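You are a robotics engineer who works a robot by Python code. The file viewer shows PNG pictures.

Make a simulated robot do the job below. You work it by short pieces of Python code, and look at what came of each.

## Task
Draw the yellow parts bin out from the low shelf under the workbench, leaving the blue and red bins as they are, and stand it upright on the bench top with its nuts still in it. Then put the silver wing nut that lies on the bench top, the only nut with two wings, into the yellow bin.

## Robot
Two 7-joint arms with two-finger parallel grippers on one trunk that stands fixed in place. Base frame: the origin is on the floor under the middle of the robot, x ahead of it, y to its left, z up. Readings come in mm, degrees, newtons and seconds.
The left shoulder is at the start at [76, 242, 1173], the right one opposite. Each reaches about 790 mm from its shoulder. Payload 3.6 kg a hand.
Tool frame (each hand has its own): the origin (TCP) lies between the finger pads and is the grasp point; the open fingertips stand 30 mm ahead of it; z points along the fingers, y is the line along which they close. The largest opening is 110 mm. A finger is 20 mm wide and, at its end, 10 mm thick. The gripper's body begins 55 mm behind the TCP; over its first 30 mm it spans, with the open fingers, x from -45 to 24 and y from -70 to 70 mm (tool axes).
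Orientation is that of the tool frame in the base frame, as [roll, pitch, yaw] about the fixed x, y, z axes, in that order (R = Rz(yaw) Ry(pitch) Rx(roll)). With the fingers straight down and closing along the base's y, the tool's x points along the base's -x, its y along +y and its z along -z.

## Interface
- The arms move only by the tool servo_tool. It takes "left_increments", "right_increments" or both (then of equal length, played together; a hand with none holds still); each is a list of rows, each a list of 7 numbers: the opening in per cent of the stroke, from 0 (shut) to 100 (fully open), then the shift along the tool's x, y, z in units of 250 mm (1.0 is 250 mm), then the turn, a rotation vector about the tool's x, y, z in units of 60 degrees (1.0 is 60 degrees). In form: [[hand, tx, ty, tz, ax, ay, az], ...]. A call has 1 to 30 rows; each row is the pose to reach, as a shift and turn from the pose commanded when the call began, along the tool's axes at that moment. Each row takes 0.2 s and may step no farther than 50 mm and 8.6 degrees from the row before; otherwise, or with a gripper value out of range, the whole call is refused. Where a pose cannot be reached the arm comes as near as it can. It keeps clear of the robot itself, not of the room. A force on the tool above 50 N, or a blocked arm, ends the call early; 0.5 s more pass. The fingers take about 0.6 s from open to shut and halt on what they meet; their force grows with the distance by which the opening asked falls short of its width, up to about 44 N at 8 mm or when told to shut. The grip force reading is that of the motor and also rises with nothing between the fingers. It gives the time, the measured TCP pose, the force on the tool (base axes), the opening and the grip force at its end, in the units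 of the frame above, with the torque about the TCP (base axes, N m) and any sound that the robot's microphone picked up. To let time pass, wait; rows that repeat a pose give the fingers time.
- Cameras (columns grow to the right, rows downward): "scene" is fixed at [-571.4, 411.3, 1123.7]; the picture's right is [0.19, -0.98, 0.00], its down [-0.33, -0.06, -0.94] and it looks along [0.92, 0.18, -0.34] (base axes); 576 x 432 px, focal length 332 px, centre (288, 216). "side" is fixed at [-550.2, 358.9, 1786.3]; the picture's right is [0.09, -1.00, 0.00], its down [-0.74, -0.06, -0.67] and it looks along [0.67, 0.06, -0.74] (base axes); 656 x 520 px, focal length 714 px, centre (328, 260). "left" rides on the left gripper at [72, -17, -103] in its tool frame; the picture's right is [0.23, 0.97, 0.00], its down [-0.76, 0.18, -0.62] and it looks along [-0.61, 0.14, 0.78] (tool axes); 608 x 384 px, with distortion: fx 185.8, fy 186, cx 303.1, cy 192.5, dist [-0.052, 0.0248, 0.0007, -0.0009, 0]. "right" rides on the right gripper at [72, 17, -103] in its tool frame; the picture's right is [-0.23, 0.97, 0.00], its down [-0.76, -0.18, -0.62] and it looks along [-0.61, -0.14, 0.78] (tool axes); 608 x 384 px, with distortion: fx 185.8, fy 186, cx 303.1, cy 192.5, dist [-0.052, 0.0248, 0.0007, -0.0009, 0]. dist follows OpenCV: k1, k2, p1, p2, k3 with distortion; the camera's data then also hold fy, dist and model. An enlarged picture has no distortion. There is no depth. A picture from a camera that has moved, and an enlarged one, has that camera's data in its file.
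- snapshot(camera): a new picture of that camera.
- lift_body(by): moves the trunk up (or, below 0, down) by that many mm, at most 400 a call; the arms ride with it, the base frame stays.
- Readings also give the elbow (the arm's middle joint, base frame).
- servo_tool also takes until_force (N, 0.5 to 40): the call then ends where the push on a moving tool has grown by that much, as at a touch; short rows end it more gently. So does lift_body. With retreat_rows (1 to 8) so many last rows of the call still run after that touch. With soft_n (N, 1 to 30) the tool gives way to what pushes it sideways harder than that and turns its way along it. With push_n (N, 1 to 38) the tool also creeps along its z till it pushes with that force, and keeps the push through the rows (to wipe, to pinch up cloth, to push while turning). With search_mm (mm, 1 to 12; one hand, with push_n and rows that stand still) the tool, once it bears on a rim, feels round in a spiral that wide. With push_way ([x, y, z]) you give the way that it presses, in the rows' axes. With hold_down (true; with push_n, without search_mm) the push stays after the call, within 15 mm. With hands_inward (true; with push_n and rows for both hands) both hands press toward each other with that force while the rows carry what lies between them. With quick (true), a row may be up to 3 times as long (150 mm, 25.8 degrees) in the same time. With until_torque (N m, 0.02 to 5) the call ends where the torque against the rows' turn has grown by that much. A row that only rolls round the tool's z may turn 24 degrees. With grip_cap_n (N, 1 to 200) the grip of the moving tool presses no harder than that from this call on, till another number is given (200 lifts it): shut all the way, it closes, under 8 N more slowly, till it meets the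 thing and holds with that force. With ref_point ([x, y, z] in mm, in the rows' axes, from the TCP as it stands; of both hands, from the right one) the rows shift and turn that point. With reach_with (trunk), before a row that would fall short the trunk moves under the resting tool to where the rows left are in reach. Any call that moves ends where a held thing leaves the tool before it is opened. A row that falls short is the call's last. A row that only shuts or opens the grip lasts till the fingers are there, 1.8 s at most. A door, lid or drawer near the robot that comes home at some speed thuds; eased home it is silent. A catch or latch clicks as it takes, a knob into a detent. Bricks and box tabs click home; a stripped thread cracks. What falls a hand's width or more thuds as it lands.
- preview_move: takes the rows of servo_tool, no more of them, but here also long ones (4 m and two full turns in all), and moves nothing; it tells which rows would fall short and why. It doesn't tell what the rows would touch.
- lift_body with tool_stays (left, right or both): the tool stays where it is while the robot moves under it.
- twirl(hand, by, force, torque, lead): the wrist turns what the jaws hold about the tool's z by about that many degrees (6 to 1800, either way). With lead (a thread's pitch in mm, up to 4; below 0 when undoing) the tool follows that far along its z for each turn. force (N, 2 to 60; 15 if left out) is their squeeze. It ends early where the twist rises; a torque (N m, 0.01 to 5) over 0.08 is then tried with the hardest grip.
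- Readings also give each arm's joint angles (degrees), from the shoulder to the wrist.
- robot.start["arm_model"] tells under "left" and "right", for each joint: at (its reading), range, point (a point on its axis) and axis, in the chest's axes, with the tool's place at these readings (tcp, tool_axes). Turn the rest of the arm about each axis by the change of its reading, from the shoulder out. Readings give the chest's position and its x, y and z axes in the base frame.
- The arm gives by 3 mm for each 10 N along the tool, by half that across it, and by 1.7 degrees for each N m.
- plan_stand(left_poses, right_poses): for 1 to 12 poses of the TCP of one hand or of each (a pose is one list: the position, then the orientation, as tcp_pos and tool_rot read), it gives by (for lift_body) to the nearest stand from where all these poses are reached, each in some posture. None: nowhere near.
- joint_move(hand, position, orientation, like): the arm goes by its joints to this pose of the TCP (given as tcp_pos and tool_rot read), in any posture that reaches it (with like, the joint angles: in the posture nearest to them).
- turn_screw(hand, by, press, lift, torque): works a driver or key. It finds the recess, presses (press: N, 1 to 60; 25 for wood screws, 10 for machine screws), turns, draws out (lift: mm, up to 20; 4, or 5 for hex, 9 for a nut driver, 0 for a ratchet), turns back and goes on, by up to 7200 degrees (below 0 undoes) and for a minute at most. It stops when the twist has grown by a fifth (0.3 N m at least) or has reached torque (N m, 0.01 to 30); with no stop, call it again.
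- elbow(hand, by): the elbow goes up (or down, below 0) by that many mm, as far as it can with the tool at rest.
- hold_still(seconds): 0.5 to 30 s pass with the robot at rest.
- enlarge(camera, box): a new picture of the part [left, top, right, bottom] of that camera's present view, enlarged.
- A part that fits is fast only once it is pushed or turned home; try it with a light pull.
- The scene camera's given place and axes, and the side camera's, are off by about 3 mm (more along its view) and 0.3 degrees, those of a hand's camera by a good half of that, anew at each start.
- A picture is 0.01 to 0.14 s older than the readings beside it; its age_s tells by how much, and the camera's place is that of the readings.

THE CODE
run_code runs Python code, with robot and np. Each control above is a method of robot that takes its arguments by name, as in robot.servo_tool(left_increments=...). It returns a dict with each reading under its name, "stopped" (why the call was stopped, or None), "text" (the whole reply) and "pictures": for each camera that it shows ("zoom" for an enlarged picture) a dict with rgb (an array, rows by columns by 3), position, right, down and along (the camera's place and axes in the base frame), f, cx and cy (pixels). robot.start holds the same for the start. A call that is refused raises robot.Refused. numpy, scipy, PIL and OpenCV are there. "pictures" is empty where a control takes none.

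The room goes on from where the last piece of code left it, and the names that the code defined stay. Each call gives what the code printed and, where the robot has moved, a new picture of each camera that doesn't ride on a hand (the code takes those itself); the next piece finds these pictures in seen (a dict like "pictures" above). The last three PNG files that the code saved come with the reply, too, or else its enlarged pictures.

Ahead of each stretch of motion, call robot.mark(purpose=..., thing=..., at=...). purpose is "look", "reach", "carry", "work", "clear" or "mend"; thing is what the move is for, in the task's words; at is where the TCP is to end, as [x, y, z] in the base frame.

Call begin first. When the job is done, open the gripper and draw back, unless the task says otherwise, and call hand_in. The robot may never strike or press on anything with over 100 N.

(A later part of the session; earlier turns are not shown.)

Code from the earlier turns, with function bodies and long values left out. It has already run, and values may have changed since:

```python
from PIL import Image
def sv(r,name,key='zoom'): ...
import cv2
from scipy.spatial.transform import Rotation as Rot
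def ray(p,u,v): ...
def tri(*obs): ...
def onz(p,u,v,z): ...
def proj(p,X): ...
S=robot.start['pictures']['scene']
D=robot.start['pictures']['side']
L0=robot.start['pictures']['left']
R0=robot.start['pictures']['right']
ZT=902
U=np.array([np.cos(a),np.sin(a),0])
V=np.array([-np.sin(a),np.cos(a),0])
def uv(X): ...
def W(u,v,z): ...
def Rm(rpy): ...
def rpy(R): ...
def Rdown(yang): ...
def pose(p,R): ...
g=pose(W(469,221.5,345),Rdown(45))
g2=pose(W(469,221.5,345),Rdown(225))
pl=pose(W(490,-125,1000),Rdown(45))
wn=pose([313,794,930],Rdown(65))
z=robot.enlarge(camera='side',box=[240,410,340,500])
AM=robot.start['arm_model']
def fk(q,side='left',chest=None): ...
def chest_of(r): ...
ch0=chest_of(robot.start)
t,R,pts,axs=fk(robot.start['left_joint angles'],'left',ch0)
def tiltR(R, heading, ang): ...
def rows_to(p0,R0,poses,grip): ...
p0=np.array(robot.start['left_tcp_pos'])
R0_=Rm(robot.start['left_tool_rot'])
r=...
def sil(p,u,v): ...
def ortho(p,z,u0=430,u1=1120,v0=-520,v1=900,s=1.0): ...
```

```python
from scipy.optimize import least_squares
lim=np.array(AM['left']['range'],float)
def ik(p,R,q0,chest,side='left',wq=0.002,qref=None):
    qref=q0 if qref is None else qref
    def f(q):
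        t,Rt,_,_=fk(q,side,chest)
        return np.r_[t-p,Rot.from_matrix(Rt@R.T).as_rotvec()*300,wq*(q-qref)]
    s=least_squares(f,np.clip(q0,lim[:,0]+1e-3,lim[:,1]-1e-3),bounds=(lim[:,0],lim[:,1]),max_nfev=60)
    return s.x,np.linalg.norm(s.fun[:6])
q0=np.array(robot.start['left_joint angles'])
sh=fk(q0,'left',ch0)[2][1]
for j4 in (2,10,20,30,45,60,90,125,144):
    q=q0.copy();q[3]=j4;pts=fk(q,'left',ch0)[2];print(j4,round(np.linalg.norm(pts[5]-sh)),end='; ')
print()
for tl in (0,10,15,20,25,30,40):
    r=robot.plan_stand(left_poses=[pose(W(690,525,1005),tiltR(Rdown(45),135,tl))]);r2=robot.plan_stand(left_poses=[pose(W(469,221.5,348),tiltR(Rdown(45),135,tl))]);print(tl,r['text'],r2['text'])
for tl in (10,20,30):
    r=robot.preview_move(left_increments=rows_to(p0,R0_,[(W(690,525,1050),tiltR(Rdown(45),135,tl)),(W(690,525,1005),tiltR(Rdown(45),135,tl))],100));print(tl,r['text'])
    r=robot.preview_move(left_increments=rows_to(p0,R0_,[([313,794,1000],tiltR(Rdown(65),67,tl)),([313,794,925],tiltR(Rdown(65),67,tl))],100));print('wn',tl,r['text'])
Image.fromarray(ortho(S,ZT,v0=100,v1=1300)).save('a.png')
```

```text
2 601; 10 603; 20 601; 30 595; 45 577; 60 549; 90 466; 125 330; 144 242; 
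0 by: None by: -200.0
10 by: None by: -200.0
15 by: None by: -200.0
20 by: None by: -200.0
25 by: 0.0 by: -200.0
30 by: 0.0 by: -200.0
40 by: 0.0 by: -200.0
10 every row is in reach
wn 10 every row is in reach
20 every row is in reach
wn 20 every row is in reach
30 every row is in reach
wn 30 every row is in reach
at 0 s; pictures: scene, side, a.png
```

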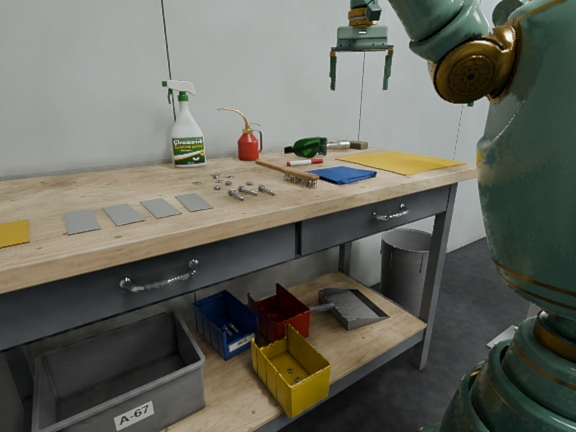

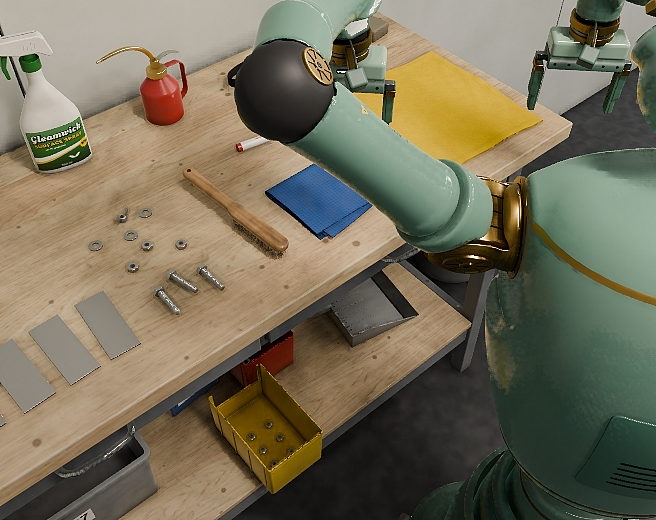

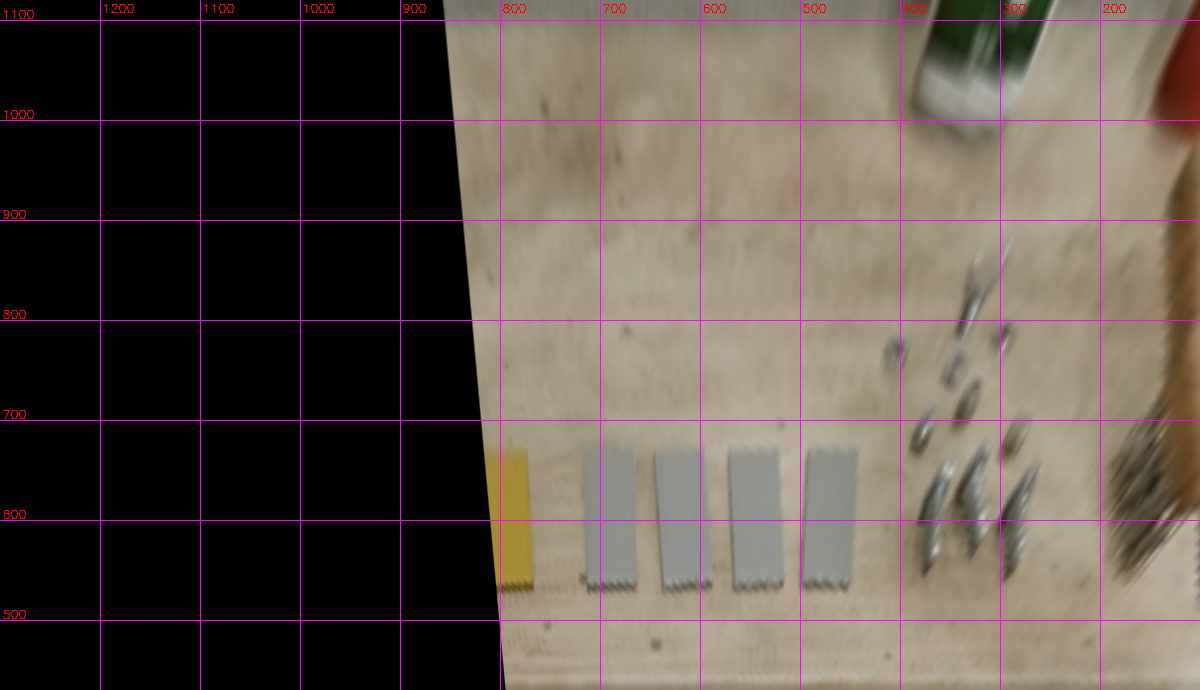

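```python
def Rg(head,tl):
    # bin heading head; tl>0 leans fingers toward head+90
    return tiltR(Rdown(head),head+90,tl)
dz=200
A=[(W(420,300,1130),Rg(75,-5)),(W(330,420,1050),Rg(60,-15)),(W(310,420,800),Rg(45,-20)),(W(320,330,650),Rg(45,-20)),(W(469,235,420+dz),Rg(45,-20)),(W(469,221,348+dz),Rg(45,-20)),
   (W(400,240,380+dz),Rg(60,-20)),(W(340,400,400+dz),Rg(135,-20)),(W(340,440,800),Rg(135,-20)),(W(345,450,1070),Rg(135,-20)),(W(755,440,1060),Rg(135,-20)),(W(755,440,1005),Rg(135,-20))]
B=[(W(420,300,1130),Rg(75,5)),(W(330,460,1050),Rg(60,15)),(W(310,460,800),Rg(45,20)),(W(320,330,650),Rg(45,20)),(W(469,205,420+dz),Rg(45,20)),(W(469,221,348+dz),Rg(45,20)),
   (W(400,240,380+dz),Rg(45,20)),(W(190,400,400+dz),Rg(45,20)),(W(190,500,800),Rg(45,20)),(W(190,520,1070),Rg(45,20)),(W(685,510,1060),Rg(45,20)),(W(685,510,1005),Rg(45,20))]
for n,P in (('A',A),('B',B)):
    try: print(n,robot.preview_move(left_increments=rows_to(p0,R0_,P,60))['text'])
    except Exception as ex: print(n,ex)
from scipy.spatial.transform import Slerp
def track(P,q,chest,p,R,verbose=True,k=0.03):
    mid=lim.mean(1);half=(lim[:,1]-lim[:,0])/2
    for (p1,R1) in P:
        n=int(max(np.linalg.norm(p1-p)/30,np.degrees(Rot.from_matrix(R1@R.T).magnitude())/6,1))+1
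        sl=Slerp([0,1],Rot.from_matrix([R,R1]));em=0
        for i in range(1,n+1):
            s=i/n;x=(q-mid)/half
            q,e=ik(p+(p1-p)*s,sl(s).as_matrix(),q,chest,wq=0.02,qref=q-k*half*x**5*3);em=max(em,e)
        p,R=p1,R1
        if verbose: print(uv(p),q,'elbow',uv(fk(q,'left',chest)[2][3]),'err',round(em,1))
    return q
for P in (A,B): track(P,q0,ch0,p0,R0_);print()
z=robot.enlarge(camera='scene',box=[310,0,420,100]); sv(z,'a.png');Pa=z['pictures']['zoom']
```

```text
A left hand would fall short: row 1, 2, 3, 4, 5, 6, 7, 8, 9, 10, 11 (row 1: joint 2, 5 at its end (1 is at the shoulder); short by 34.0 mm and 2.0 degrees; another posture of the arm reaches the last pose; with reach_with the robot looks for a place from which the rows are in reach)
B left hand would fall short: row 1, 2, 3, 4, 5, 6, 7, 8, 9, 10, 11, 12 (row 1: joint 2, 5 at its end (1 is at the shoulder); short by 19.0 mm and 1.0 degrees; another posture of the arm reaches the last pose; with reach_with the robot looks for a place from which the rows are in reach)
[ 420.  300. 1130.] [  96.1  147.   -58.8  129.7  164.  -135.1   23.4] elbow [ 185.7  427.3 1202.4] err 15.8
[ 330.  420. 1050.] [ 110.8  147.   -75.    98.   164.  -155.8   -9.8] elbow [ 190.7  426.2 1131.5] err 121.9
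[310. 420. 800.] [  81.   147.  -141.5  101.6  144.5  -43.8 -120.8] elbow [ 182.1  422.9 1230.7] err 136.3
[320. 330. 650.] [ 112.1  147.  -147.    95.9  110.2  -56.3  -86. ] elbow [ 184.6  417.6 1093.5] err 70.3
[469. 235. 620.] [ 146.7  147.  -147.    82.6   97.   -77.8  -68.9] elbow [247.2 355.1 971.1] err 63.9
[469. 221. 548.] [ 170.   147.  -147.    43.    96.7  -81.3  -95. ] elbow [313.  289.4 927.4] err 90.2
[400. 240. 580.] [ 170.   147.  -147.    27.4  106.8  -78.1 -101.1] elbow [313.  289.4 927.4] err 121.9
[340. 400. 600.] [ 163.3  147.  -147.     2.   138.8  -57.4  -81.7] elbow [292.9 309.5 936. ] err 120.7
[340. 440. 800.] [140.1 136.7 -93.5   2.  114.  -96.6 -63.3] elbow [ 282.2  393.6 1037.1] err 190.0
[ 345.  450. 1070.] [  84.2  126.   -18.8    2.   120.9 -159.1   -6.4] elbow [ 292.5  415.3 1246.3] err 226.6
[ 755.  440. 1060.] [-46.2 101.3  67.9   2.  119.9 -99.7  -3.4] elbow [ 493.3  275.2 1215.4] err 214.7
[ 755.  440. 1005.] [-66.   99.1  39.9   3.5 164.  -91.8  -7.7] elbow [ 491.6  283.1 1170.4] err 30.8

[ 420.  300. 1130.] [  86.8  147.   -56.9  131.4  164.  -135.9   25.4] elbow [ 190.8  421.6 1242.8] err 7.7
[ 330.  460. 1050.] [ 103.2  147.   -77.6  111.1  153.  -164.     4.3] elbow [ 188.5  428.7 1162.7] err 107.9
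[310. 460. 800.] [  -9.2  104.2 -103.5  120.3  138.1   39.8 -115.6] elbow [ 450.5  330.2 1223.2] err 119.1
[320. 330. 650.] [  48.    71.7 -147.   111.5  164.    54.4 -131.2] elbow [ 468.1  286.9 1071.2] err 16.9
[469. 205. 620.] [  60.1   65.8 -147.    99.   164.    42.1 -122.9] elbow [ 489.6  246.8 1066. ] err 107.6
[469. 221. 548.] [  47.6   55.5 -123.5   75.1   64.4  -39.7   21.7] elbow [ 475.3  211.9 1010.5] err 101.8
[400. 240. 580.] [  37.9   64.  -113.7   93.3   48.3  -51.2   38.8] elbow [ 463.   260.1 1027.9] err 0.0
[190. 400. 600.] [  -7.    60.7 -101.3   93.8    2.   -56.7   78.8] elbow [ 369.5  338.9 1005.5] err 0.0
[190. 500. 800.] [ -29.8   86.1 -103.7  114.4  -27.6  -66.   106. ] elbow [ 418.6  362.2 1140.4] err 0.0
[ 190.  520. 1070.] [ -47.8   97.2 -135.1  120.9  -44.5 -111.6  147. ] elbow [ 449.2  335.3 1202.1] err 0.0
[ 685.  510. 1060.] [-38.1 138.8 -87.8  93.8 -90.  -36.4 172. ] elbow [ 498.6  166.2 1320.2] err 126.4
[ 685.  510. 1005.] [-41.  134.4 -81.2  91.3 -90.  -31.7 172. ] elbow [ 506.4  180.7 1298.1] err 119.7
at 0 s; pictures: scene, side, a.png
```

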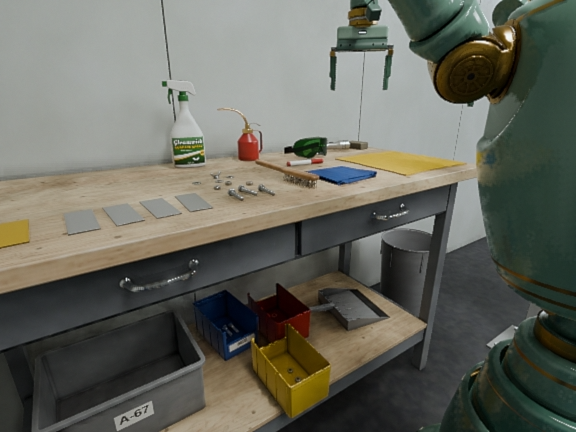

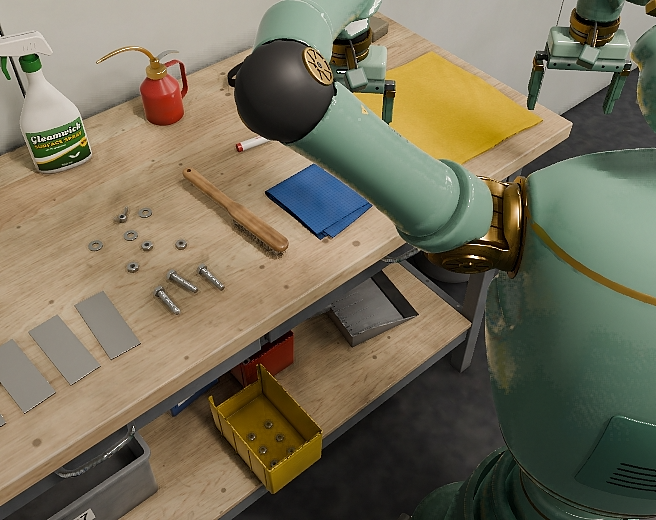

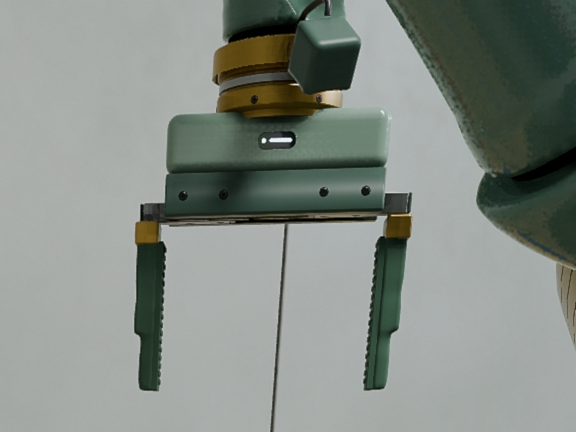

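```python
m=AM['left'];AX=np.array([np.array(a)/np.linalg.norm(a) for a in m['axis']]);PT=np.array(m['point']);AT=np.array(m['at'])
SH=PT[1].copy();WR=PT[5].copy();TA=np.array(m['tool_axes']).T;TC=np.array(m['tcp']);wr_t=TA.T@(WR-TC)
def rv(a,t):
    K=np.array([[0,-a[2],a[1]],[a[2],0,-a[0]],[-a[1],a[0],0]]);return np.eye(3)+np.sin(t)*K+(1-np.cos(t))*K@K
def pk1(a,p,q):
    p=p-a*(a@p);q=q-a*(a@q);return np.arctan2(a@np.cross(p,q),p@q)
def three(a1,a2,a3,R):
    p=a3;q=R@a3;c=a1@a2
    al=(c*(a2@p)-a1@q)/(c*c-1);be=(c*(a1@q)-a2@p)/(c*c-1);n=np.cross(a1,a2)
    g2=(1-al*al-be*be-2*al*be*c)/(n@n)
    if g2<0: return []
    out=[]
    for s in(1,-1):
        z=al*a1+be*a2+s*np.sqrt(g2)*n;t2=pk1(a2,p,z);t1=pk1(a1,z,q)
        R3=(rv(a1,t1)@rv(a2,t2)).T@R;x=np.cross(a3,a2);out.append(np.array([t1,t2,pk1(a3,x,R3@x)]))
    return out
J4s=np.linspace(11,150,600);W4=np.array([rv(AX[3],np.radians(j-AT[3]))@(WR-PT[3])+PT[3]-SH for j in J4s]);D4=np.linalg.norm(W4,axis=1)
def wrap(q): 
    mid=lim.mean(1);return (q-mid+180)%360-180+mid
def allik(p,R,chest,sw=np.arange(-180,180,6)):
    c,C=chest;p=C.T@(np.array(p)-c);R=C.T@R;w=p+R@wr_t-SH;d=np.linalg.norm(w)
    if d>D4.max() or d<D4.min(): return []
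    j4=np.interp(-d,-D4,J4s);R4=rv(AX[3],np.radians(j4-AT[3]));w0=R4@(WR-PT[3])+PT[3]-SH
    def fr(w,e):
        x=w/np.linalg.norm(w);y=e-x*(x@e);y/=np.linalg.norm(y);return np.c_[x,y,np.cross(x,y)]
    F0=fr(w0,PT[3]-SH);F=fr(w,np.array([-1.,-0.6,0.25]));out=[]
    for s in sw:
        Rs=rv(w/d,np.radians(s))@F@F0.T;el=C@(Rs@(PT[3]-SH)+SH)+c
        T2=three(AX[4],AX[5],AX[6],(Rs@R4).T@R@TA.T)
        for t1 in three(AX[0],AX[1],AX[2],Rs):
            for t2 in T2:
                q=wrap(AT+np.r_[np.degrees(t1),j4-AT[3],np.degrees(t2)])
                mg=np.minimum(q-lim[:,0],lim[:,1]-q).min()
                if mg>=0: out.append((s,q,el,mg))
    return out
def dense(P,p,R,st=30,sa=6):
    out=[]
    for p1,R1 in P:
        p1=np.array(p1,float);n=int(max(np.linalg.norm(p1-p)/st,np.degrees(Rot.from_matrix(R1@R.T).magnitude())/sa,0))+1
        sl=Slerp([0,1],Rot.from_matrix([R,R1]))
        out+=[(p+(p1-p)*i/n,sl(i/n).as_matrix()) for i in range(1,n+1)];p,R=p1,R1
    return out
def summarize(p,R,chest):
    so=allik(p,R,chest,np.arange(-180,180,20))
    for s,q,el,mg in so: print(s,q.round(),uv(el).round(),round(mg))
print('lift top A');summarize(W(345,450,1070),Rg(135,-20),ch0)
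print('grasp A');summarize(W(469,221,548),Rg(45,-20),ch0)
print('place A');summarize(W(755,440,1005),Rg(135,-20),ch0)
```

```text
lift top A
-60 [ -55.    9.  121.  122.  149. -148.   49.] [  79.  369. 1057.] 11
-60 [ -55.    9.  121.  122. -152.  148.  108.] [  79.  369. 1057.] 11
120 [ 166.   44.   44.  122.  -81.  -89. -111.] [ 433.  239. 1375.] 4
120 [166.  44.  44. 122.  46.  89.  16.] [ 433.  239. 1375.] 4
120 [ -14.  135. -136.  122.  -81.  -89. -111.] [ 433.  239. 1375.] 11
120 [ -14.  135. -136.  122.   46.   89.   16.] [ 433.  239. 1375.] 11
140 [ 147.   56.   47.  122.  -61. -113. -104.] [ 480.  248. 1303.] 22
140 [147.  56.  47. 122.  45. 113.   2.] [ 480.  248. 1303.] 22
140 [ -33.  124. -133.  122.  -61. -113. -104.] [ 480.  248. 1303.] 14
140 [ -33.  124. -133.  122.   45.  113.    2.] [ 480.  248. 1303.] 14
160 [ 119.   66.   62.  122.  -33. -143.  -86.] [ 499.  263. 1221.] 21
160 [119.  66.  62. 122.  34. 143. -19.] [ 499.  263. 1221.] 21
160 [ -61.  114. -118.  122.  -33. -143.  -86.] [ 499.  263. 1221.] 5
160 [ -61.  114. -118.  122.   34.  143.  -19.] [ 499.  263. 1221.] 5
grasp A
-140 [  45.   16.  142.   65.  -14.  -85. -146.] [407.  81. 922.] 5
-140 [ 45.  16. 142.  65. 117.  85. -15.] [407.  81. 922.] 5
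-120 [  37.    9.  126.   65.    3.  -92. -133.] [366.  76. 898.] 21
-120 [ 37.   9. 126.  65. 127.  92.  -8.] [366.  76. 898.] 21
-100 [  28.    4.  110.   65.   19.  -97. -120.] [324.  87. 879.] 27
-100 [ 28.   4. 110.  65. 140.  97.   1.] [324.  87. 879.] 24
-80 [  18.    2.   93.   65.   34.  -98. -109.] [285. 112. 867.] 25
-80 [ 18.   2.  93.  65. 155.  98.  12.] [285. 112. 867.] 9
-60 [  8.   3.  77.  65.  48. -95. -99.] [255. 148. 864.] 26
-40 [ -2.   6.  60.  65.  59. -88. -91.] [236. 191. 870.] 29
-20 [-10.  13.  45.  65.  69. -79. -86.] [232. 236. 885.] 36
-20 [ -10.   13.   45.   65. -155.   79.   49.] [232. 236. 885.] 9
0 [-17.  21.  29.  65.  79. -68. -82.] [242. 278. 906.] 44
0 [ -17.   21.   29.   65. -139.   68.   61.] [242. 278. 906.] 25
20 [-21.  31.  14.  65.  88. -56. -80.] [265. 311. 931.] 45
20 [ -21.   31.   14.   65. -121.   56.   70.] [265. 311. 931.] 43
40 [-22.  41.  -2.  65.  99. -43. -82.] [299. 331. 957.] 44
40 [ -22.   41.   -2.   65. -103.   43.   76.] [299. 331. 957.] 44
60 [-19.  51. -22.  65. 115. -30. -88.] [340. 336. 981.] 47
60 [-19.  51. -22.  65. -80.  30.  77.] [340. 336. 981.] 47
80 [  -9.   59.  -47.   65.  145.  -19. -108.] [ 382.  325. 1000.] 19
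80 [ -9.  59. -47.  65. -45.  19.  63.] [ 382.  325. 1000.] 57
100 [  11.   64.  -82.   65. -157.  -16. -152.] [ 421.  300. 1012.] 7
100 [ 11.  64. -82.  65.  14.  16.  20.] [ 421.  300. 1012.] 63
120 [  33.   62. -119.   65.   56.   25.  -10.] [ 452.  264. 1015.] 28
place A
-180 [  81.   56.   80.   52.  -12. -112.  -20.] [ 522.  210. 1132.] 50
-180 [ 81.  56.  80.  52.  94. 112.  86.] [ 522.  210. 1132.] 50
-160 [  66.   58.   75.   52.   11. -121.   -9.] [ 510.  228. 1103.] 43
-160 [ 66.  58.  75.  52. 108. 121.  89.] [ 510.  228. 1103.] 43
-140 [  50.   60.   70.   52.   33. -126.    3.] [ 493.  253. 1083.] 38
-140 [ 50.  60.  70.  52. 124. 126.  94.] [ 493.  253. 1083.] 38
-120 [  34.   64.   66.   52.   53. -126.   12.] [ 473.  282. 1075.] 38
-120 [ 34.  64.  66.  52. 144. 126. 103.] [ 473.  282. 1075.] 20
-100 [  16.   67.   65.   52.   70. -122.   18.] [ 452.  312. 1079.] 42
-80 [  -6.   71.   66.   52.   84. -114.   21.] [ 434.  338. 1096.] 50
-60 [ -31.   74.   73.   52.   96. -103.   21.] [ 419.  358. 1122.] 35
-60 [ -31.   74.   73.   52. -148.  103.  136.] [ 419.  358. 1122.] 16
-60 [ 149.  106. -107.   52.   96. -103.   21.] [ 419.  358. 1122.] 21
-60 [ 149.  106. -107.   52. -148.  103.  136.] [ 419.  358. 1122.] 16
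-40 [-62.  75.  84.  52. 109. -92.  19.] [ 411.  370. 1155.] 4
-40 [ -62.   75.   84.   52. -126.   92.  144.] [ 411.  370. 1155.] 4
-40 [118. 105. -96.  52. 109. -92.  19.] [ 411.  370. 1155.] 42
-40 [ 118.  105.  -96.   52. -126.   92.  144.] [ 411.  370. 1155.] 28
-20 [ 85. 105. -82.  52. 122. -80.  14.] [ 409.  371. 1192.] 42
-20 [  85.  105.  -82.   52. -104.   80.  148.] [ 409.  371. 1192.] 24
0 [ 55. 107. -71.  52. 138. -70.   7.] [ 414.  362. 1226.] 26
0 [ 55. 107. -71.  52. -81.  70. 149.] [ 414.  362. 1226.] 23
20 [ 30. 110. -66.  52. 157. -61.  -2.] [ 426.  344. 1255.] 7
20 [ 30. 110. -66.  52. -56.  61. 145.] [ 426.  344. 1255.] 27
40 [  9. 114. -65.  52. -30.  56. 136.] [ 443.  319. 1275.] 33
60 [  -9.  117.  -67.   52. -154.  -56.  -26.] [ 463.  290. 1283.] 10
60 [ -9. 117. -67.  52.  -4.  56. 124.] [ 463.  290. 1283.] 30
80 [ 155.   60.  109.   52. -128.  -60.  -36.] [ 484.  260. 1279.] 15
80 [155.  60. 109.  52.  20.  60. 112.] [ 484.  260. 1279.] 15
80 [ -25.  120.  -71.   52. -128.  -60.  -36.] [ 484.  260. 1279.] 27
80 [-25. 120. -71.  52.  20.  60. 112.] [ 484.  260. 1279.] 27
100 [ 140.   57.  104.   52. -103.  -68.  -41.] [ 503.  234. 1263.] 30
100 [140.  57. 104.  52.  39.  68. 102.] [ 503.  234. 1263.] 30
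100 [ -40.  123.  -76.   52. -103.  -68.  -41.] [ 503.  234. 1263.] 24
100 [-40. 123. -76.  52.  39.  68. 102.] [ 503.  234. 1263.] 24
120 [125.  56.  99.  52. -80. -79. -41.] [ 517.  214. 1236.] 45
120 [125.  56.  99.  52.  55.  79.  94.] [ 517.  214. 1236.] 45
120 [-55. 124. -81.  52. -80. -79. -41.] [ 517.  214. 1236.] 11
120 [-55. 124. -81.  52.  55.  79.  94.] [ 517.  214. 1236.] 11
140 [110.  55.  93.  52. -58. -90. -37.] [ 526.  202. 1203.] 50
140 [110.  55.  93.  52.  69.  90.  89.] [ 526.  202. 1203.] 50
160 [  96.   55.   86.   52.  -35. -102.  -30.] [ 527.  201. 1167.] 50
160 [ 96.  55.  86.  52.  82. 102.  87.] [ 527.  201. 1167.] 50
at 0 s; pictures: none, as the robot has not moved
```

```python
def shiftch(ch,dz): return (ch[0]+np.array([0,0,dz]),ch[1])
def dp(path,chest,qs=None,maxstep=14,elmax=380,zb=1000):
    layers=[]
    for p,R in path:
        so=[s for s in allik(p,R,chest) if (uv(s[2])[0]<elmax or s[2][2]>zb) and (s[2][1]>270 or s[2][0]>300)]
        if not so: print('no ik at',uv(p));return None
        layers.append(so)
    Q=[np.array([s[1] for s in L]) for L in layers];M=[np.array([s[3] for s in L]) for L in layers]
    cost=(20/(M[0]+3))**2 if qs is None else ((Q[0]-qs)**2).sum(1)/50;bk=[]
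    for i in range(1,len(Q)):
        d=Q[i][:,None]-Q[i-1][None];c=(d**2).sum(2)/100+1e4*(np.abs(d).max(2)>maxstep)+cost[None]
        bk.append(c.argmin(1));cost=c.min(1)+(20/(M[i]+3))**2
    j=cost.argmin();tot=cost[j];idx=[j]
    for b in bk[::-1]: j=b[j];idx.append(j)
    return tot,[layers[i][j] for i,j in enumerate(idx[::-1])]
for name,head,tl,ul,vl,pe in (('A',135,-20,345,450,(755,440)),('A2',135,-20,345,520,(755,440)),('B',45,20,190,520,(685,510))):
  for dzt in (0,100,200):
    zt=1070+(30 if dzt==200 else 0)
    path=dense([(W(ul,vl,zt),Rg(head,tl)),(W(*pe,zt),Rg(head,tl))],W(ul,vl,600+dzt),Rg(head,tl))
    r=dp(path,shiftch(ch0,dzt))
    if r:
        print(name,dzt,round(r[0]),'minmargin',round(min(s[3] for s in r[1])))
        for i in list(range(0,len(path),6))+[len(path)-1]: print('   ',uv(path[i][0]).round(),r[1][i][1].round(),uv(r[1][i][2]).round())
```

```text
A 0 79 minmargin 10
    [345. 450. 629.] [  4.   2. 123.  80.  52. -96. -51.] [222. 172. 866.]
    [345. 450. 806.] [  -4.    1.  119.  111.   87. -140.   -6.] [186. 199. 874.]
    [345. 450. 982.] [ -46.    2.  110.  123.  126. -134.   30.] [  67.  329. 1006.]
    [ 433.  448. 1070.] [ -52.   24.  115.  116.  143. -152.   59.] [ 161.  399. 1052.]
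    [ 609.  444. 1070.] [ -45.   52.  101.   91.  118. -139.   51.] [ 312.  404. 1080.]
    [ 755.  440. 1070.] [ -34.   79.   84.   49.   98. -115.   25.] [ 433.  351. 1150.]
A 100 52 minmargin 12
    [345. 450. 728.] [  4.   2. 123.  80.  52. -96. -52.] [222. 172. 966.]
    [345. 450. 899.] [  -4.    0.  118.  111.   85. -138.   -8.] [187. 196. 974.]
    [ 345.  450. 1070.] [ -40.    3.  112.  123.  127. -142.   33.] [  83.  319. 1081.]
    [ 521.  446. 1070.] [ -38.   29.   95.  108.  109. -132.   40.] [ 218.  377. 1099.]
    [ 696.  441. 1070.] [ -28.   58.   78.   72.   92. -113.   28.] [ 366.  372. 1157.]
    [ 755.  440. 1070.] [ -22.   70.   65.   51.   91. -100.   18.] [ 418.  353. 1200.]
A 200 45 minmargin 16
    [345. 450. 827.] [  4.   2. 123.  79.  52. -96. -52.] [ 223.  173. 1066.]
    [345. 450. 991.] [   1.    2.  122.  110.   81. -141.  -12.] [ 210.  188. 1069.]
    [ 404.  449. 1100.] [ -28.    7.  103.  117.  106. -136.   24.] [ 139.  298. 1133.]
    [ 579.  444. 1100.] [ -22.   32.   85.   96.   88. -124.   26.] [ 272.  340. 1159.]
    [ 755.  440. 1100.] [  0.  62.  59.  47.  73. -98.  10.] [ 426.  324. 1251.]
    [ 755.  440. 1100.] [  0.  62.  59.  47.  73. -98.  10.] [ 426.  324. 1251.]
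A2 0 61 minmargin 8
    [345. 520. 629.] [-25.   7.  90.  61.  75. -74. -45.] [153. 285. 920.]
    [345. 520. 806.] [ -36.    1.   97.   95.   91. -104.  -13.] [ 95. 300. 955.]
    [345. 520. 982.] [ -49.    8.  112.  107.  122. -131.   17.] [  86.  354. 1024.]
    [ 433.  503. 1070.] [ -54.   27.  117.  104.  137. -149.   45.] [ 168.  405. 1063.]
    [ 609.  469. 1070.] [ -46.   53.  104.   86.  116. -137.   44.] [ 313.  405. 1085.]
    [ 755.  440. 1070.] [ -34.   79.   84.   49.   98. -115.   25.] [ 433.  351. 1150.]
A2 100 36 minmargin 22
    [345. 520. 728.] [-22.   7.  95.  61.  72. -76. -46.] [ 162.  278. 1013.]
    [345. 520. 899.] [ -31.    2.  101.   94.   89. -108.  -14.] [ 109.  290. 1040.]
    [ 345.  520. 1070.] [ -44.    9.  114.  106.  122. -137.   19.] [ 101.  347. 1101.]
    [ 521.  486. 1070.] [ -39.   31.   98.   99.  107. -129.   31.] [ 222.  385. 1110.]
    [ 696.  451. 1070.] [ -28.   58.   79.   70.   92. -112.   26.] [ 367.  373. 1160.]
    [ 755.  440. 1070.] [ -22.   70.   65.   51.   91. -100.   18.] [ 418.  353. 1200.]
A2 200 30 minmargin 25
    [345. 520. 827.] [-21.   7.  95.  60.  72. -76. -47.] [ 163.  278. 1113.]
    [345. 520. 991.] [ -30.    2.  101.   93.   88. -106.  -15.] [ 110.  288. 1138.]
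    [ 404.  509. 1100.] [ -36.   11.  103.  103.  103. -124.   11.] [ 135.  335. 1167.]
    [ 579.  474. 1100.] [ -28.   35.   86.   89.   89. -116.   21.] [ 266.  362. 1182.]
    [ 755.  440. 1100.] [ -4.  63.  57.  47.  77. -95.  10.] [ 423.  331. 1257.]
    [ 755.  440. 1100.] [ -4.  63.  57.  47.  77. -95.  10.] [ 423.  331. 1257.]
B 0 10316 minmargin 2
    [190. 520. 629.] [  6.   5. 143.  79. 160.  76. -30.] [229. 174. 866.]
    [190. 520. 806.] [  1.   4. 140. 111. 141. 123. -46.] [208. 190. 870.]
    [190. 520. 982.] [  45.   79.  141.  123.   79.  110. -105.] [ 449.  331. 1126.]
    [ 277.  518. 1070.] [  44.   68.  114.  121.   53.  144. -107.] [ 467.  300. 1093.]
    [ 452.  515. 1070.] [ 64.  54.  87. 106.  59. 136. -68.] [ 509.  217. 1086.]
    [ 627.  511. 1070.] [ 73.  56.  72.  71.  69. 127. -28.] [ 518.  213. 1116.]
    [ 685.  510. 1070.] [ 80.  62.  64.  50.  75. 120. -10.] [ 515.  234. 1146.]
B 100 10062 minmargin 7
    [190. 520. 728.] [ 142.  118.  107.   79.  134.   39. -115.] [ 328.  387. 1152.]
    [190. 520. 899.] [  95.   97.  134.  110.  115.   59. -109.] [ 402.  376. 1258.]
    [ 190.  520. 1070.] [  59.   81.  131.  123.   82.  103. -103.] [ 452.  332. 1242.]
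    [ 365.  516. 1070.] [ 67.  53. 108. 117.  81. 108. -70.] [ 510.  210. 1180.]
    [ 539.  513. 1070.] [ 74.  46.  95.  93.  77. 100. -33.] [ 523.  165. 1190.]
    [ 685.  510. 1070.] [77. 55. 87. 52. 73. 97.  0.] [ 520.  209. 1218.]
B 200 118 minmargin 3
    [190. 520. 827.] [  6.   5. 144.  79. 160.  75. -30.] [ 229.  175. 1066.]
    [190. 520. 991.] [  2.   3. 140. 109. 144. 118. -43.] [ 208.  184. 1069.]
    [ 248.  519. 1100.] [-17.   2. 122. 120. 133. 154. -41.] [ 145.  249. 1102.]
    [ 423.  515. 1100.] [-26.  19.  94. 109. 140. 148.  -5.] [ 201.  325. 1141.]
    [ 598.  512. 1100.] [ -6.  44.  80.  77. 136. 135.   7.] [ 359.  320. 1176.]
    [ 685.  510. 1100.] [ 19.  57.  70.  48. 131. 115.  16.] [ 447.  288. 1232.]
at 0 s; pictures: none, as the robot has not moved
```

```python
handpts=np.array([[x,y,z] for x,y,z in [(10,70,30),(-10,70,30),(10,-70,30),(-10,-70,30),(-45,70,-55),(-45,-70,-55),(24,70,-55),(24,-70,-55),(-45,70,-110),(-45,-70,-110),(100,-35,-95),(100,0,-95),(100,-35,-135)]])
def boxd(X):
    # distance to the bench top slab + drawers (u>450, z 738..902)
    X=np.atleast_2d(X);u=X@U;z=X[:,2];du=np.maximum(450-u,0);dz_=np.maximum(np.maximum(z-902,738-z),0);return np.hypot(du,dz_)
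def clear(q,chest):
    t,R,pts,_=fk(q,'left',chest);h=boxd(t+handpts@R.T).min()
    seg=np.r_[np.linspace(pts[1],pts[3],6),np.linspace(pts[3],pts[5],8),np.linspace(pts[5],t-R[:,2]*110,3)]
    return h,boxd(seg).min()-60
def jl(qa,qb,chest,n=20,show=False):
    T=[];cl=[]
    for s in np.linspace(0,1,n+1):
        q=qa+(qb-qa)*s;t,R,pts,_=fk(q,'left',chest);T.append(t);cl.append(clear(q,chest))
        if show: print(round(s,2),uv(t).round(),'z',R[:,2].round(2),'el',uv(pts[3]).round(),np.round(cl[-1]))
    T=np.array(T);d=T[-1]-T[0];s=np.clip((T-T[0])@d/(d@d),0,1);dev=np.linalg.norm(T-T[0]-s[:,None]*d,axis=1).max()
    return dev,np.min(cl,0),min(T[0,2],T[-1,2])-T[:,2].min()
res=[]
for u_,v_,z_ in [(330,300,650),(250,350,650),(200,400,700),(250,400,800),(300,450,950),(200,450,800),(150,400,650),(300,500,1000),(450,450,1050)]:
    best=[]
    for s,q,el,mg in allik(W(u_,v_,z_),Rg(45,-20),ch0,np.arange(-180,180,15)):
        if q[1]<90 and q[5]<0 and q[2]>-30 and el[1]>270 and q[0]<40:
            dev,cl,snk=jl(q0,q,ch0);best.append((round(dev),cl.round(),round(snk),q.round(),s))
    print((u_,v_,z_))
    for b in best: print('   ',b)
```

```text
(330, 300, 650)
    (408, array([  0., -54.]), 0, array([  36.,    9.,  140.,   98.,   20., -128., -142.]), np.int64(-135))
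    (355, array([  0., -60.]), 0, array([  28.,    1.,  131.,   98.,   37., -135., -126.]), np.int64(-120))
    (222, array([  0., -60.]), 0, array([-42.,   1.,  49.,  98.,  86., -84., -83.]), np.int64(-15))
    (221, array([  0., -60.]), 0, array([-50.,   9.,  40.,  98.,  89., -71., -83.]), np.int64(0))
    (218, array([  0., -60.]), 0, array([-57.,  18.,  31.,  98.,  92., -57., -83.]), np.int64(15))
    (215, array([  0., -60.]), 0, array([-62.,  28.,  23.,  98.,  95., -43., -84.]), np.int64(30))
    (307, array([  0., -60.]), 0, array([ -64.,   71.,  -19.,   98., -107.,  -14.,  139.]), np.int64(90))
(250, 350, 650)
    (363, array([  0., -39.]), 0, array([  17.,    3.,  138.,   93.,   45., -140., -130.]), np.int64(-120))
    (246, array([  0., -60.]), 0, array([ -58.,    4.,   41.,   93.,   97.,  -66., -101.]), np.int64(0))
    (245, array([  0., -60.]), 1, array([ -64.,   12.,   31.,   93.,  102.,  -53., -103.]), np.int64(15))
(200, 400, 700)
    (340, array([ 0., -8.]), 0, array([   7.,    6.,  142.,   93.,   67., -163., -115.]), np.int64(-120))
(250, 400, 800)
(300, 450, 950)
    (152, array([ 0., 59.]), 22, array([ -57.,    6.,   99.,  106.,  154., -154.,  -46.]), np.int64(-45))
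(200, 450, 800)
(150, 400, 650)
    (386, array([  0., -24.]), 0, array([   2.,    3.,  146.,   81.,   49., -137., -140.]), np.int64(-120))
(300, 500, 1000)
(450, 450, 1050)
at 0 s; pictures: none, as the robot has not moved
```

```python
import time
def fkf(q,chest):
    R=np.eye(3);t=np.zeros(3);pts=[]
    for i in range(7):
        p=PT[i];pts.append(R@p+t);Ri=rv(AX[i],np.radians(q[i]-AT[i]));t=R@(p-Ri@p)+t;R=R@Ri
    c,C=chest
    return C@(R@TC+t)+c,C@R@TA,np.array(pts)@C.T+c
def torso_d(X):
    X=np.atleast_2d(X);return np.hypot((X[:,0]-30),X[:,1])-190
def clear2(q,chest):
    t,R,pts=fkf(q,chest);hp=t+handpts@R.T
    seg=np.r_[np.linspace(pts[1],pts[3],4)[2:],np.linspace(pts[3],pts[5],5),[t-R[:,2]*130]]
    return t,R,min(boxd(hp).min(),boxd(seg).min()-60),min(torso_d(hp).min(),torso_d(seg[1:]).min()-55)
def evalj(qa,qb,chest,n=14):
    o=[clear2(qa+(qb-qa)*s,chest) for s in np.linspace(0,1,n+1)];T=np.array([x[0] for x in o])
    d=T[-1]-T[0];s=np.clip((T-T[0])@d/(d@d),0,1);dev=np.linalg.norm(T-T[0]-s[:,None]*d,axis=1).max()
    L=np.linalg.norm(np.diff(T,axis=0),axis=1).sum();rot=sum(np.degrees(np.arccos(np.clip((np.trace(a[1].T@b[1])-1)/2,-1,1))) for a,b in zip(o,o[1:]))
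    return dev,min(x[2] for x in o),min(x[3] for x in o),min(T[0,2],T[-1,2])-T[:,2].min(),L,rot,T[-1],o[-1][1]
goal=W(340,330,680);Rgoal=Rg(45,-20)
qh=np.array([-15,10,70,70,70,-80,-95.])
def cost(q):
    dev,cb,ct,snk,L,rot,t,R=evalj(q0,q,ch0)
    ra=np.degrees(np.arccos(np.clip((np.trace(R.T@Rgoal)-1)/2,-1,1)))
    mg=np.minimum(q-lim[:,0],lim[:,1]-q)
    return L+np.linalg.norm(t-goal)*1.1+2*(rot+ra)+1.0*np.linalg.norm(q-qh)+10*max(0,dev-170)+15*max(0,80-cb)+10*max(0,15-ct)+10*max(0,snk-30)+10*np.maximum(0,15-mg).sum()+10*max(0,q[1]-70)
from scipy.optimize import minimize
rng=np.random.default_rng(0);t0=time.time();sol=[]
for st in ([-50,10,100,100,130,-130,-46],[-45,50,0,90,120,-50,-60],[-40,30,60,100,100,-80,-40],[-30,60,-40,90,140,-30,-60]):
    r=minimize(cost,np.array(st,float),method='Nelder-Mead',options=dict(maxfev=700,initial_simplex=np.array(st,float)+np.r_[np.zeros((1,7)),np.eye(7)*20]))
    e=evalj(q0,r.x,ch0);sol.append(r.x);print(round(r.fun),r.x.round(),np.round(e[:6]),uv(e[6]).round(),e[7][:,2].round(2),round(time.time()-t0))
```

```text
1042 [  -3.   70.   34.  115.  149. -133.   27.] [ 44.  82. 197.   0. 182.  57.] [ 558.   54. 1030.] [ 0.1 -0.4 -0.9] 2
3104 [-51.  46.  28. 115.  96. -91. -26.] [135. -60. 195.   0. 554.  68.] [409. 216. 736.] [-0.1 -0.3 -0.9] 3
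1056 [ -26.   55.   64.  129.  149. -143.   24.] [ 87.  81. 197.   0. 251.  76.] [ 522.  131. 1016.] [ 0.2 -0.2 -0.9] 5
3103 [-51.  48.  27. 116.  96. -92. -21.] [129. -60. 195.   0. 537.  67.] [413. 210. 745.] [-0.2 -0.3 -0.9] 7
at 0 s; pictures: none, as the robot has not moved
```

```python
def cost(q):
    dev,cb,ct,snk,L,rot,t,R=evalj(q0,q,ch0,20)
    ra=np.degrees(np.arccos(np.clip((np.trace(R.T@Rgoal)-1)/2,-1,1)))
    mg=np.minimum(q-lim[:,0],lim[:,1]-q)
    return L+np.linalg.norm(t-goal)*2+2*(rot+1.5*ra)+1.0*np.linalg.norm(q-qh)+10*max(0,dev-170)+25*max(0,75-cb)+10*max(0,15-ct)+10*max(0,snk-30)+20*np.maximum(0,15-mg).sum()
sol=[]
for st in ([-50,10,110,110,130,-130,0],[-50,10,120,90,110,-110,-30],[-45,20,120,100,120,-130,0],[-30,10,125,80,90,-100,-40]):
    x=np.array(st,float)
    for it in range(2):
        r=minimize(cost,x,method='Nelder-Mead',options=dict(maxfev=700,initial_simplex=x+np.r_[np.zeros((1,7)),np.eye(7)*12]));x=r.x
    e=evalj(q0,r.x,ch0,30);sol.append(r.x);print(round(r.fun),r.x.round(),np.round(e[:6]),uv(e[6]).round(),e[7][:,2].round(2),round(np.degrees(np.arctan2(e[7][1,1],e[7][0,1]))))
for P_,Rr in (((330,450,980),Rg(90,-20)),((330,450,950),Rg(110,-20)),((300,480,950),Rg(90,0)),((300,480,900),Rg(90,0)),((280,480,850),Rg(90,0)),((300,500,1000),Rg(90,0))):
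    for s,q,el,mg in allik(W(*P_),Rr,ch0,np.arange(-180,180,10)):
        if q[1]<90 and q[5]<0 and q[2]>0 and el[1]>260 and q[0]<20 and mg>8: print(P_,q.round(),round(mg),np.round(evalj(q0,q,ch0,30)[:6]))
```

```text
1451 [ -32.   58.   64.  129.  141. -131.   17.] [ 94.  75. 197.   0. 260.  79.] [ 525.  119. 1011.] [ 0.2 -0.2 -0.9] 44
1453 [ -30.   64.   60.  129.  145. -134.   26.] [ 82.  75. 197.   0. 235.  73.] [ 519.  105. 1014.] [ 0.1 -0.2 -1. ] 44
1474 [ -43.   51.   77.  124.  144. -131.    3.] [113.  75. 197.   0. 333.  90.] [ 527.  187. 1010.] [ 0.2 -0.2 -0.9] 44
1439 [ -16.   54.   55.  129.  145. -144.   28.] [ 75.  75. 197.   0. 232.  77.] [ 531.  108. 1009.] [ 0.2 -0.2 -0.9] 45
(330, 450, 980) [ -48.    6.  111.  112.  151. -154.    0.] 10 [129.  34. 127.   9. 679. 137.]
(330, 450, 980) [ -56.    3.  105.  112.  142. -136.  -14.] 10 [144.  20. 129.  21. 702. 141.]
(330, 450, 950) [ -45.    1.  108.  117.  131. -137.    3.] 21 [142.   7. 100.   5. 723. 147.]
(330, 450, 950) [ -53.   -2.  102.  117.  127. -123.   -6.] 13 [155.   0. 105.  14. 735. 149.]
(300, 480, 950) [ -53.    4.  102.  115.  130. -149.   -8.] 13 [169.   0. 127.  24. 750. 134.]
(300, 480, 900) [ -41.    3.  102.  113.  122. -156.  -10.] 8 [175.   0. 102.   5. 781. 135.]
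(300, 480, 900) [ -49.    1.   97.  113.  115. -139.  -19.] 17 [185.   0. 110.  13. 792. 135.]
(300, 480, 900) [ -57.    1.   91.  113.  112. -125.  -24.] 9 [197.   0. 121.  25. 800. 135.]
(280, 480, 850) [ -30.   -1.  106.  111.  108. -155.  -23.] 9 [197.   0.  65.   0. 863. 145.]
at 0 s; pictures: none, as the robot has not moved
```

```python
goal=W(340,420,1020);Rgoal=Rg(70,-20);qh=np.array([-40,15,105,112,125,-125,0.])
def cost(q):
    dev,cb,ct,snk,L,rot,t,R=evalj(q0,q,ch0,20)
    ra=np.degrees(np.arccos(np.clip((np.trace(R.T@Rgoal)-1)/2,-1,1)))
    mg=np.minimum(q-lim[:,0],lim[:,1]-q)
    return L+np.linalg.norm(t-goal)*2.5+1*(rot+1.5*ra)+1.0*np.linalg.norm(q-qh)+10*max(0,dev-150)+25*max(0,85-cb)+10*max(0,snk-25)+20*np.maximum(0,16-mg).sum()
sol=[]
for st in ([-48,20,115,112,140,-140,10],[-45,30,110,110,120,-110,20],[-45,40,100,120,140,-130,10]):
    x=np.array(st,float)
    for it in range(3):
        r=minimize(cost,x,method='Nelder-Mead',options=dict(maxfev=700,initial_simplex=x+np.r_[np.zeros((1,7)),np.eye(7)*12]));x=r.x
    e=evalj(q0,r.x,ch0,30);sol.append(r.x);print(round(r.fun),r.x.round(),np.round(e[:6]),uv(e[6]).round(),e[7][:,2].round(2),round(np.degrees(np.arctan2(e[7][1,1],e[7][0,1]))))
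jl(q0,sol[0],ch0,10,True)
t,R,_=fkf(sol[0],ch0)
path=dense([(W(330,450,980),Rg(75,-20)),(W(320,450,830),Rg(55,-20)),(W(340,350,660),Rg(45,-20))],t,R)
r=dp(path,ch0,qs=sol[0])
print(round(r[0]),min(s[3] for s in r[1]))
for i in range(0,len(path),2): print('   ',uv(path[i][0]).round(),r[1][i][1].round(),uv(r[1][i][2]).round())
```

```text
846 [ -48.    4.  117.  125.  148. -148.   -3.] [104.  86. 120.  10. 631. 148.] [ 340.  420. 1020.] [ 0.3  0.2 -0.9] 86
848 [ -49.    5.  116.  127.  148. -148.   -4.] [103.  86. 123.  12. 621. 147.] [ 342.  415. 1022.] [ 0.3  0.2 -0.9] 82
904 [ -45.    4.  119.  128.  148. -148.   25.] [ 98.  85. 116.   7. 616. 148.] [ 346.  411. 1026.] [ 0.4  0.2 -0.9] 111
0.0 [ 496.   83. 1168.] z [ 0. -0. -1.] el [ 324.  312. 1400.] [236. 293.]
0.1 [ 487.   38. 1149.] z [-0.  -0.1 -1. ] el [ 388.  311. 1359.] [211. 293.]
0.2 [ 478.    8. 1138.] z [-0.  -0.2 -1. ] el [ 436.  311. 1303.] [195. 284.]
0.3 [ 477.   -7. 1133.] z [ 0.  -0.3 -0.9] el [ 461.  315. 1236.] [187. 260.]
0.4 [ 487.   -2. 1127.] z [ 0.1 -0.4 -0.9] el [ 462.  323. 1165.] [185. 203.]
0.5 [ 504.   24. 1116.] z [ 0.2 -0.5 -0.8] el [ 438.  335. 1097.] [179. 136.]
0.6 [ 522.   73. 1094.] z [ 0.4 -0.5 -0.8] el [ 390.  348. 1041.] [162.  91.]
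0.7 [ 525.  146. 1062.] z [ 0.5 -0.4 -0.7] el [ 323.  360. 1002.] [128. 101.]
0.8 [ 501.  237. 1030.] z [ 0.6 -0.3 -0.8] el [242. 366. 984.] [ 93. 140.]
0.9 [ 439.  334. 1010.] z [ 0.5 -0.  -0.8] el [156. 360. 989.] [ 86. 147.]
1.0 [ 340.  420. 1020.] z [ 0.3  0.2 -0.9] el [  72.  340. 1015.] [114. 206.]
32 8.422920649718947
    [ 337.  430. 1007.] [ -49.    5.  114.  120.  150. -149.   -7.] [  73.  345. 1022.]
    [330. 450. 980.] [ -58.    6.  104.  109.  148. -141.  -24.] [  67.  362. 1059.]
    [327. 450. 930.] [ -53.    5.   98.  107.  139. -138.  -36.] [  70.  351. 1035.]
    [323. 450. 880.] [ -49.    4.   94.  103.  131. -136.  -49.] [  76.  341. 1012.]
    [320. 450. 830.] [ -45.    4.   89.   98.  121. -132.  -63.] [ 86. 330. 992.]
    [326. 421. 781.] [ -39.    2.   85.   99.  111. -127.  -69.] [ 90. 308. 965.]
    [331. 393. 733.] [ -38.    0.   76.   97.  102. -115.  -78.] [ 90. 297. 956.]
    [337. 364. 684.] [-40.   2.  64.  93.  94. -99. -85.] [ 93. 303. 959.]
at 0 s; pictures: none, as the robot has not moved
```

```python
qv=sol[0];t,R,_=fkf(qv,ch0)
robot.mark(purpose='reach',thing='yellow parts bin',at=[float(x) for x in t])
r=robot.joint_move(hand='left',position=[float(x) for x in t],orientation=[float(x) for x in rpy(R)],like=[float(x) for x in qv])
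print(r['text']);last=r
def cur(r=None):
    r=r or last
    return np.array(r['left_tcp_pos']),Rm(r['left_tool_rot'])
p,R=cur();print(uv(p),uv(np.array(r['left_elbow'])))
Pn=[(W(330,450,980),Rg(75,-20)),(W(320,450,830),Rg(55,-20)),(W(340,350,660),Rg(45,-20))]
print(robot.preview_move(left_increments=rows_to(p,R,Pn,60))['text'])
```

```text
time_s: 4.4
left_tcp_pos: [-57.4, 537.6, 1019.6]
left_tool_rot: [168.0, 18.3, 172.0]
left_force: [-0.1, -0.5, -0.4]
left_torque: [0.01, 0.03, -0.01]
left_finger_gap: 110.1
left_gripper_force: 0.0
left_joint angles: [-53.4, 1.9, 113.6, 124.7, 141.9, -135.1, -12.7]
left_elbow: [-205.0, 280.0, 1039.3]
right_tcp_pos: [435.5, 54.8, 1125.6]
right_tool_rot: [-180.0, -0.1, -179.9]
right_force: [-0.2, 0.9, 0.2]
right_torque: [0.0, 0.0, 0.0]
right_finger_gap: 110.0
right_gripper_force: 0.0
right_joint angles: [125.3, 2.3, -95.1, 83.4, -98.4, 108.6, -135.1]
right_elbow: [360.1, -226.4, 1308.2]
trunk travel left (down, up): [-290.0, 474.0]
chest position: [57.8, -0.5, 1173.8]
chest axes: [[0.9873, 0.0, -0.1592], [0.0, 1.0, -0.0003], [0.1592, 0.0003, 0.9873]]
[ 339.6  420.7 1019.6] [  53.   342.9 1039.3]
every row is in reach
at 4 s; pictures: scene, side
```

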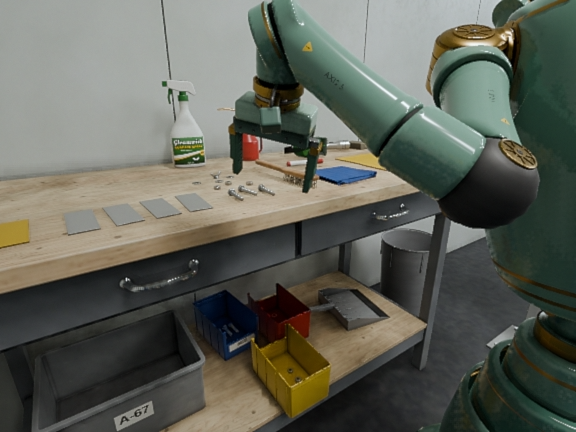

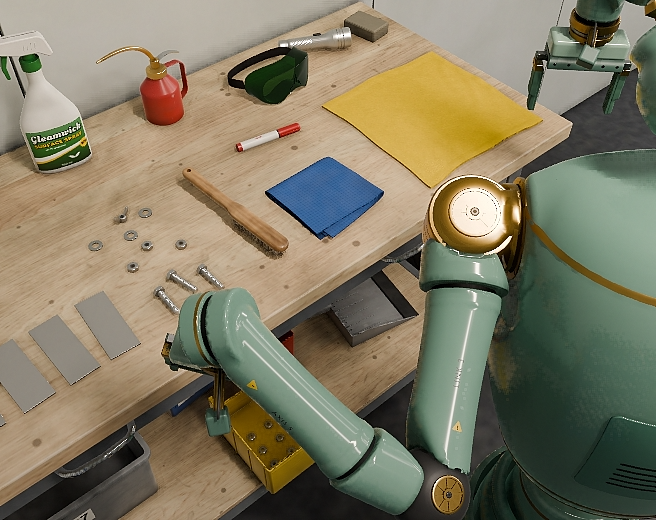

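```python
s=robot.snapshot(camera='left');L1=s['pictures']['left'];Image.fromarray(L1['rgb']).resize((1216,768),Image.LANCZOS).save('a.png')
from scipy.interpolate import CubicSpline,PchipInterpolator
from scipy.spatial.transform import RotationSpline
def smooth(P,p,R,st=42,sa=7,ease=True,n=None):
    ps=np.array([p]+[np.array(x[0],float) for x in P]);Rs=Rot.from_matrix([R]+[x[1] for x in P])
    seg=[max(np.linalg.norm(ps[i+1]-ps[i])/st,np.degrees((Rs[i+1]*Rs[i].inv()).magnitude())/sa,1e-3) for i in range(len(P))]
    k=np.r_[0,np.cumsum(seg)];cs=PchipInterpolator(k,ps);rvs=np.array([(Rs[i]*Rs[0].inv()).as_rotvec() for i in range(len(ps))]);cr=PchipInterpolator(k,rvs)
    kk=np.linspace(0,k[-1],600);pp=cs(kk);rr=Rot.from_rotvec(cr(kk))*Rs[0]
    dl=np.maximum(np.linalg.norm(np.diff(pp,axis=0),axis=1)/st,np.degrees((rr[1:]*rr[:-1].inv()).magnitude())/sa);al=np.r_[0,np.cumsum(dl)]
    N=n or int(np.ceil(al[-1]+(1.6 if ease else 0)))
    w=np.ones(N)
    if ease and N>=5: w[0]=.45;w[1]=.85;w[-1]=.35;w[-2]=.75
    s=np.interp(np.cumsum(w)/w.sum()*al[-1],al,kk)
    return [(cs(x),(Rot.from_rotvec(cr(x))*Rs[0]).as_matrix()) for x in s]
cmd=[p.copy(),R.copy()]
def go(P,grip,g0=None,st=42,sa=7,ease=True,extra=0,pre=True,n=None,**kw):
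    global last
    p,R=cur()
    path=smooth(P,p,R,st,sa,ease,n);path+=[path[-1]]*extra
    gs=grip if g0 is None else list(np.linspace(g0,grip,len(path)+1)[1:])
    rows=rows_to(p,R,path,gs)
    if pre:
        tx=robot.preview_move(left_increments=rows)['text']
        if 'every row' not in tx: print('NOT MOVED',tx);return None
    last=robot.servo_tool(left_increments=rows,**kw);show(last);return last
def show(r):
    p,R=cur(r)
    print('stopped',r['stopped'],'t',r['time_s'],'uv',uv(p),'rot',r['left_tool_rot'],'F',r['left_force'],'T',r['left_torque'],'gap',r['left_finger_gap'],'gf',r['left_gripper_force'])
    print('   q',r['left_joint angles'],'elbow uv',uv(np.array(r['left_elbow'])),'chest',r['chest position'],[ (k,v) for k,v in r.items() if 'sound' in k or 'heard' in k])
Pn=[(W(328,450,965),Rg(75,-20)),(W(322,440,830),Rg(55,-20)),(W(345,330,660),Rg(45,-20))]
robot.mark(purpose='reach',thing='yellow parts bin',at=[float(x) for x in Pn[-1][0]])
r=go(Pn,55,g0=100)
s=robot.snapshot(camera='left');L2=s['pictures']['left'];Image.fromarray(L2['rgb']).resize((1216,768),Image.LANCZOS).save('b.png')
```

```text
stopped None t 7.5 uv [345.9 331.2 658.8] rot [180.0, 19.8, 135.0] F [0.9, 0.4, 0.3] T [-0.03, 0.0, 0.03] gap 60.3 gf 0.1
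   q [-12.6, -6.1, 86.4, 94.0, 79.5, -124.5, -88.0] elbow uv [140.6 194.5 880.7] chest [56.0, 0.6, 1174.6] []
at 8 s; pictures: scene, side, a.png, b.png
```

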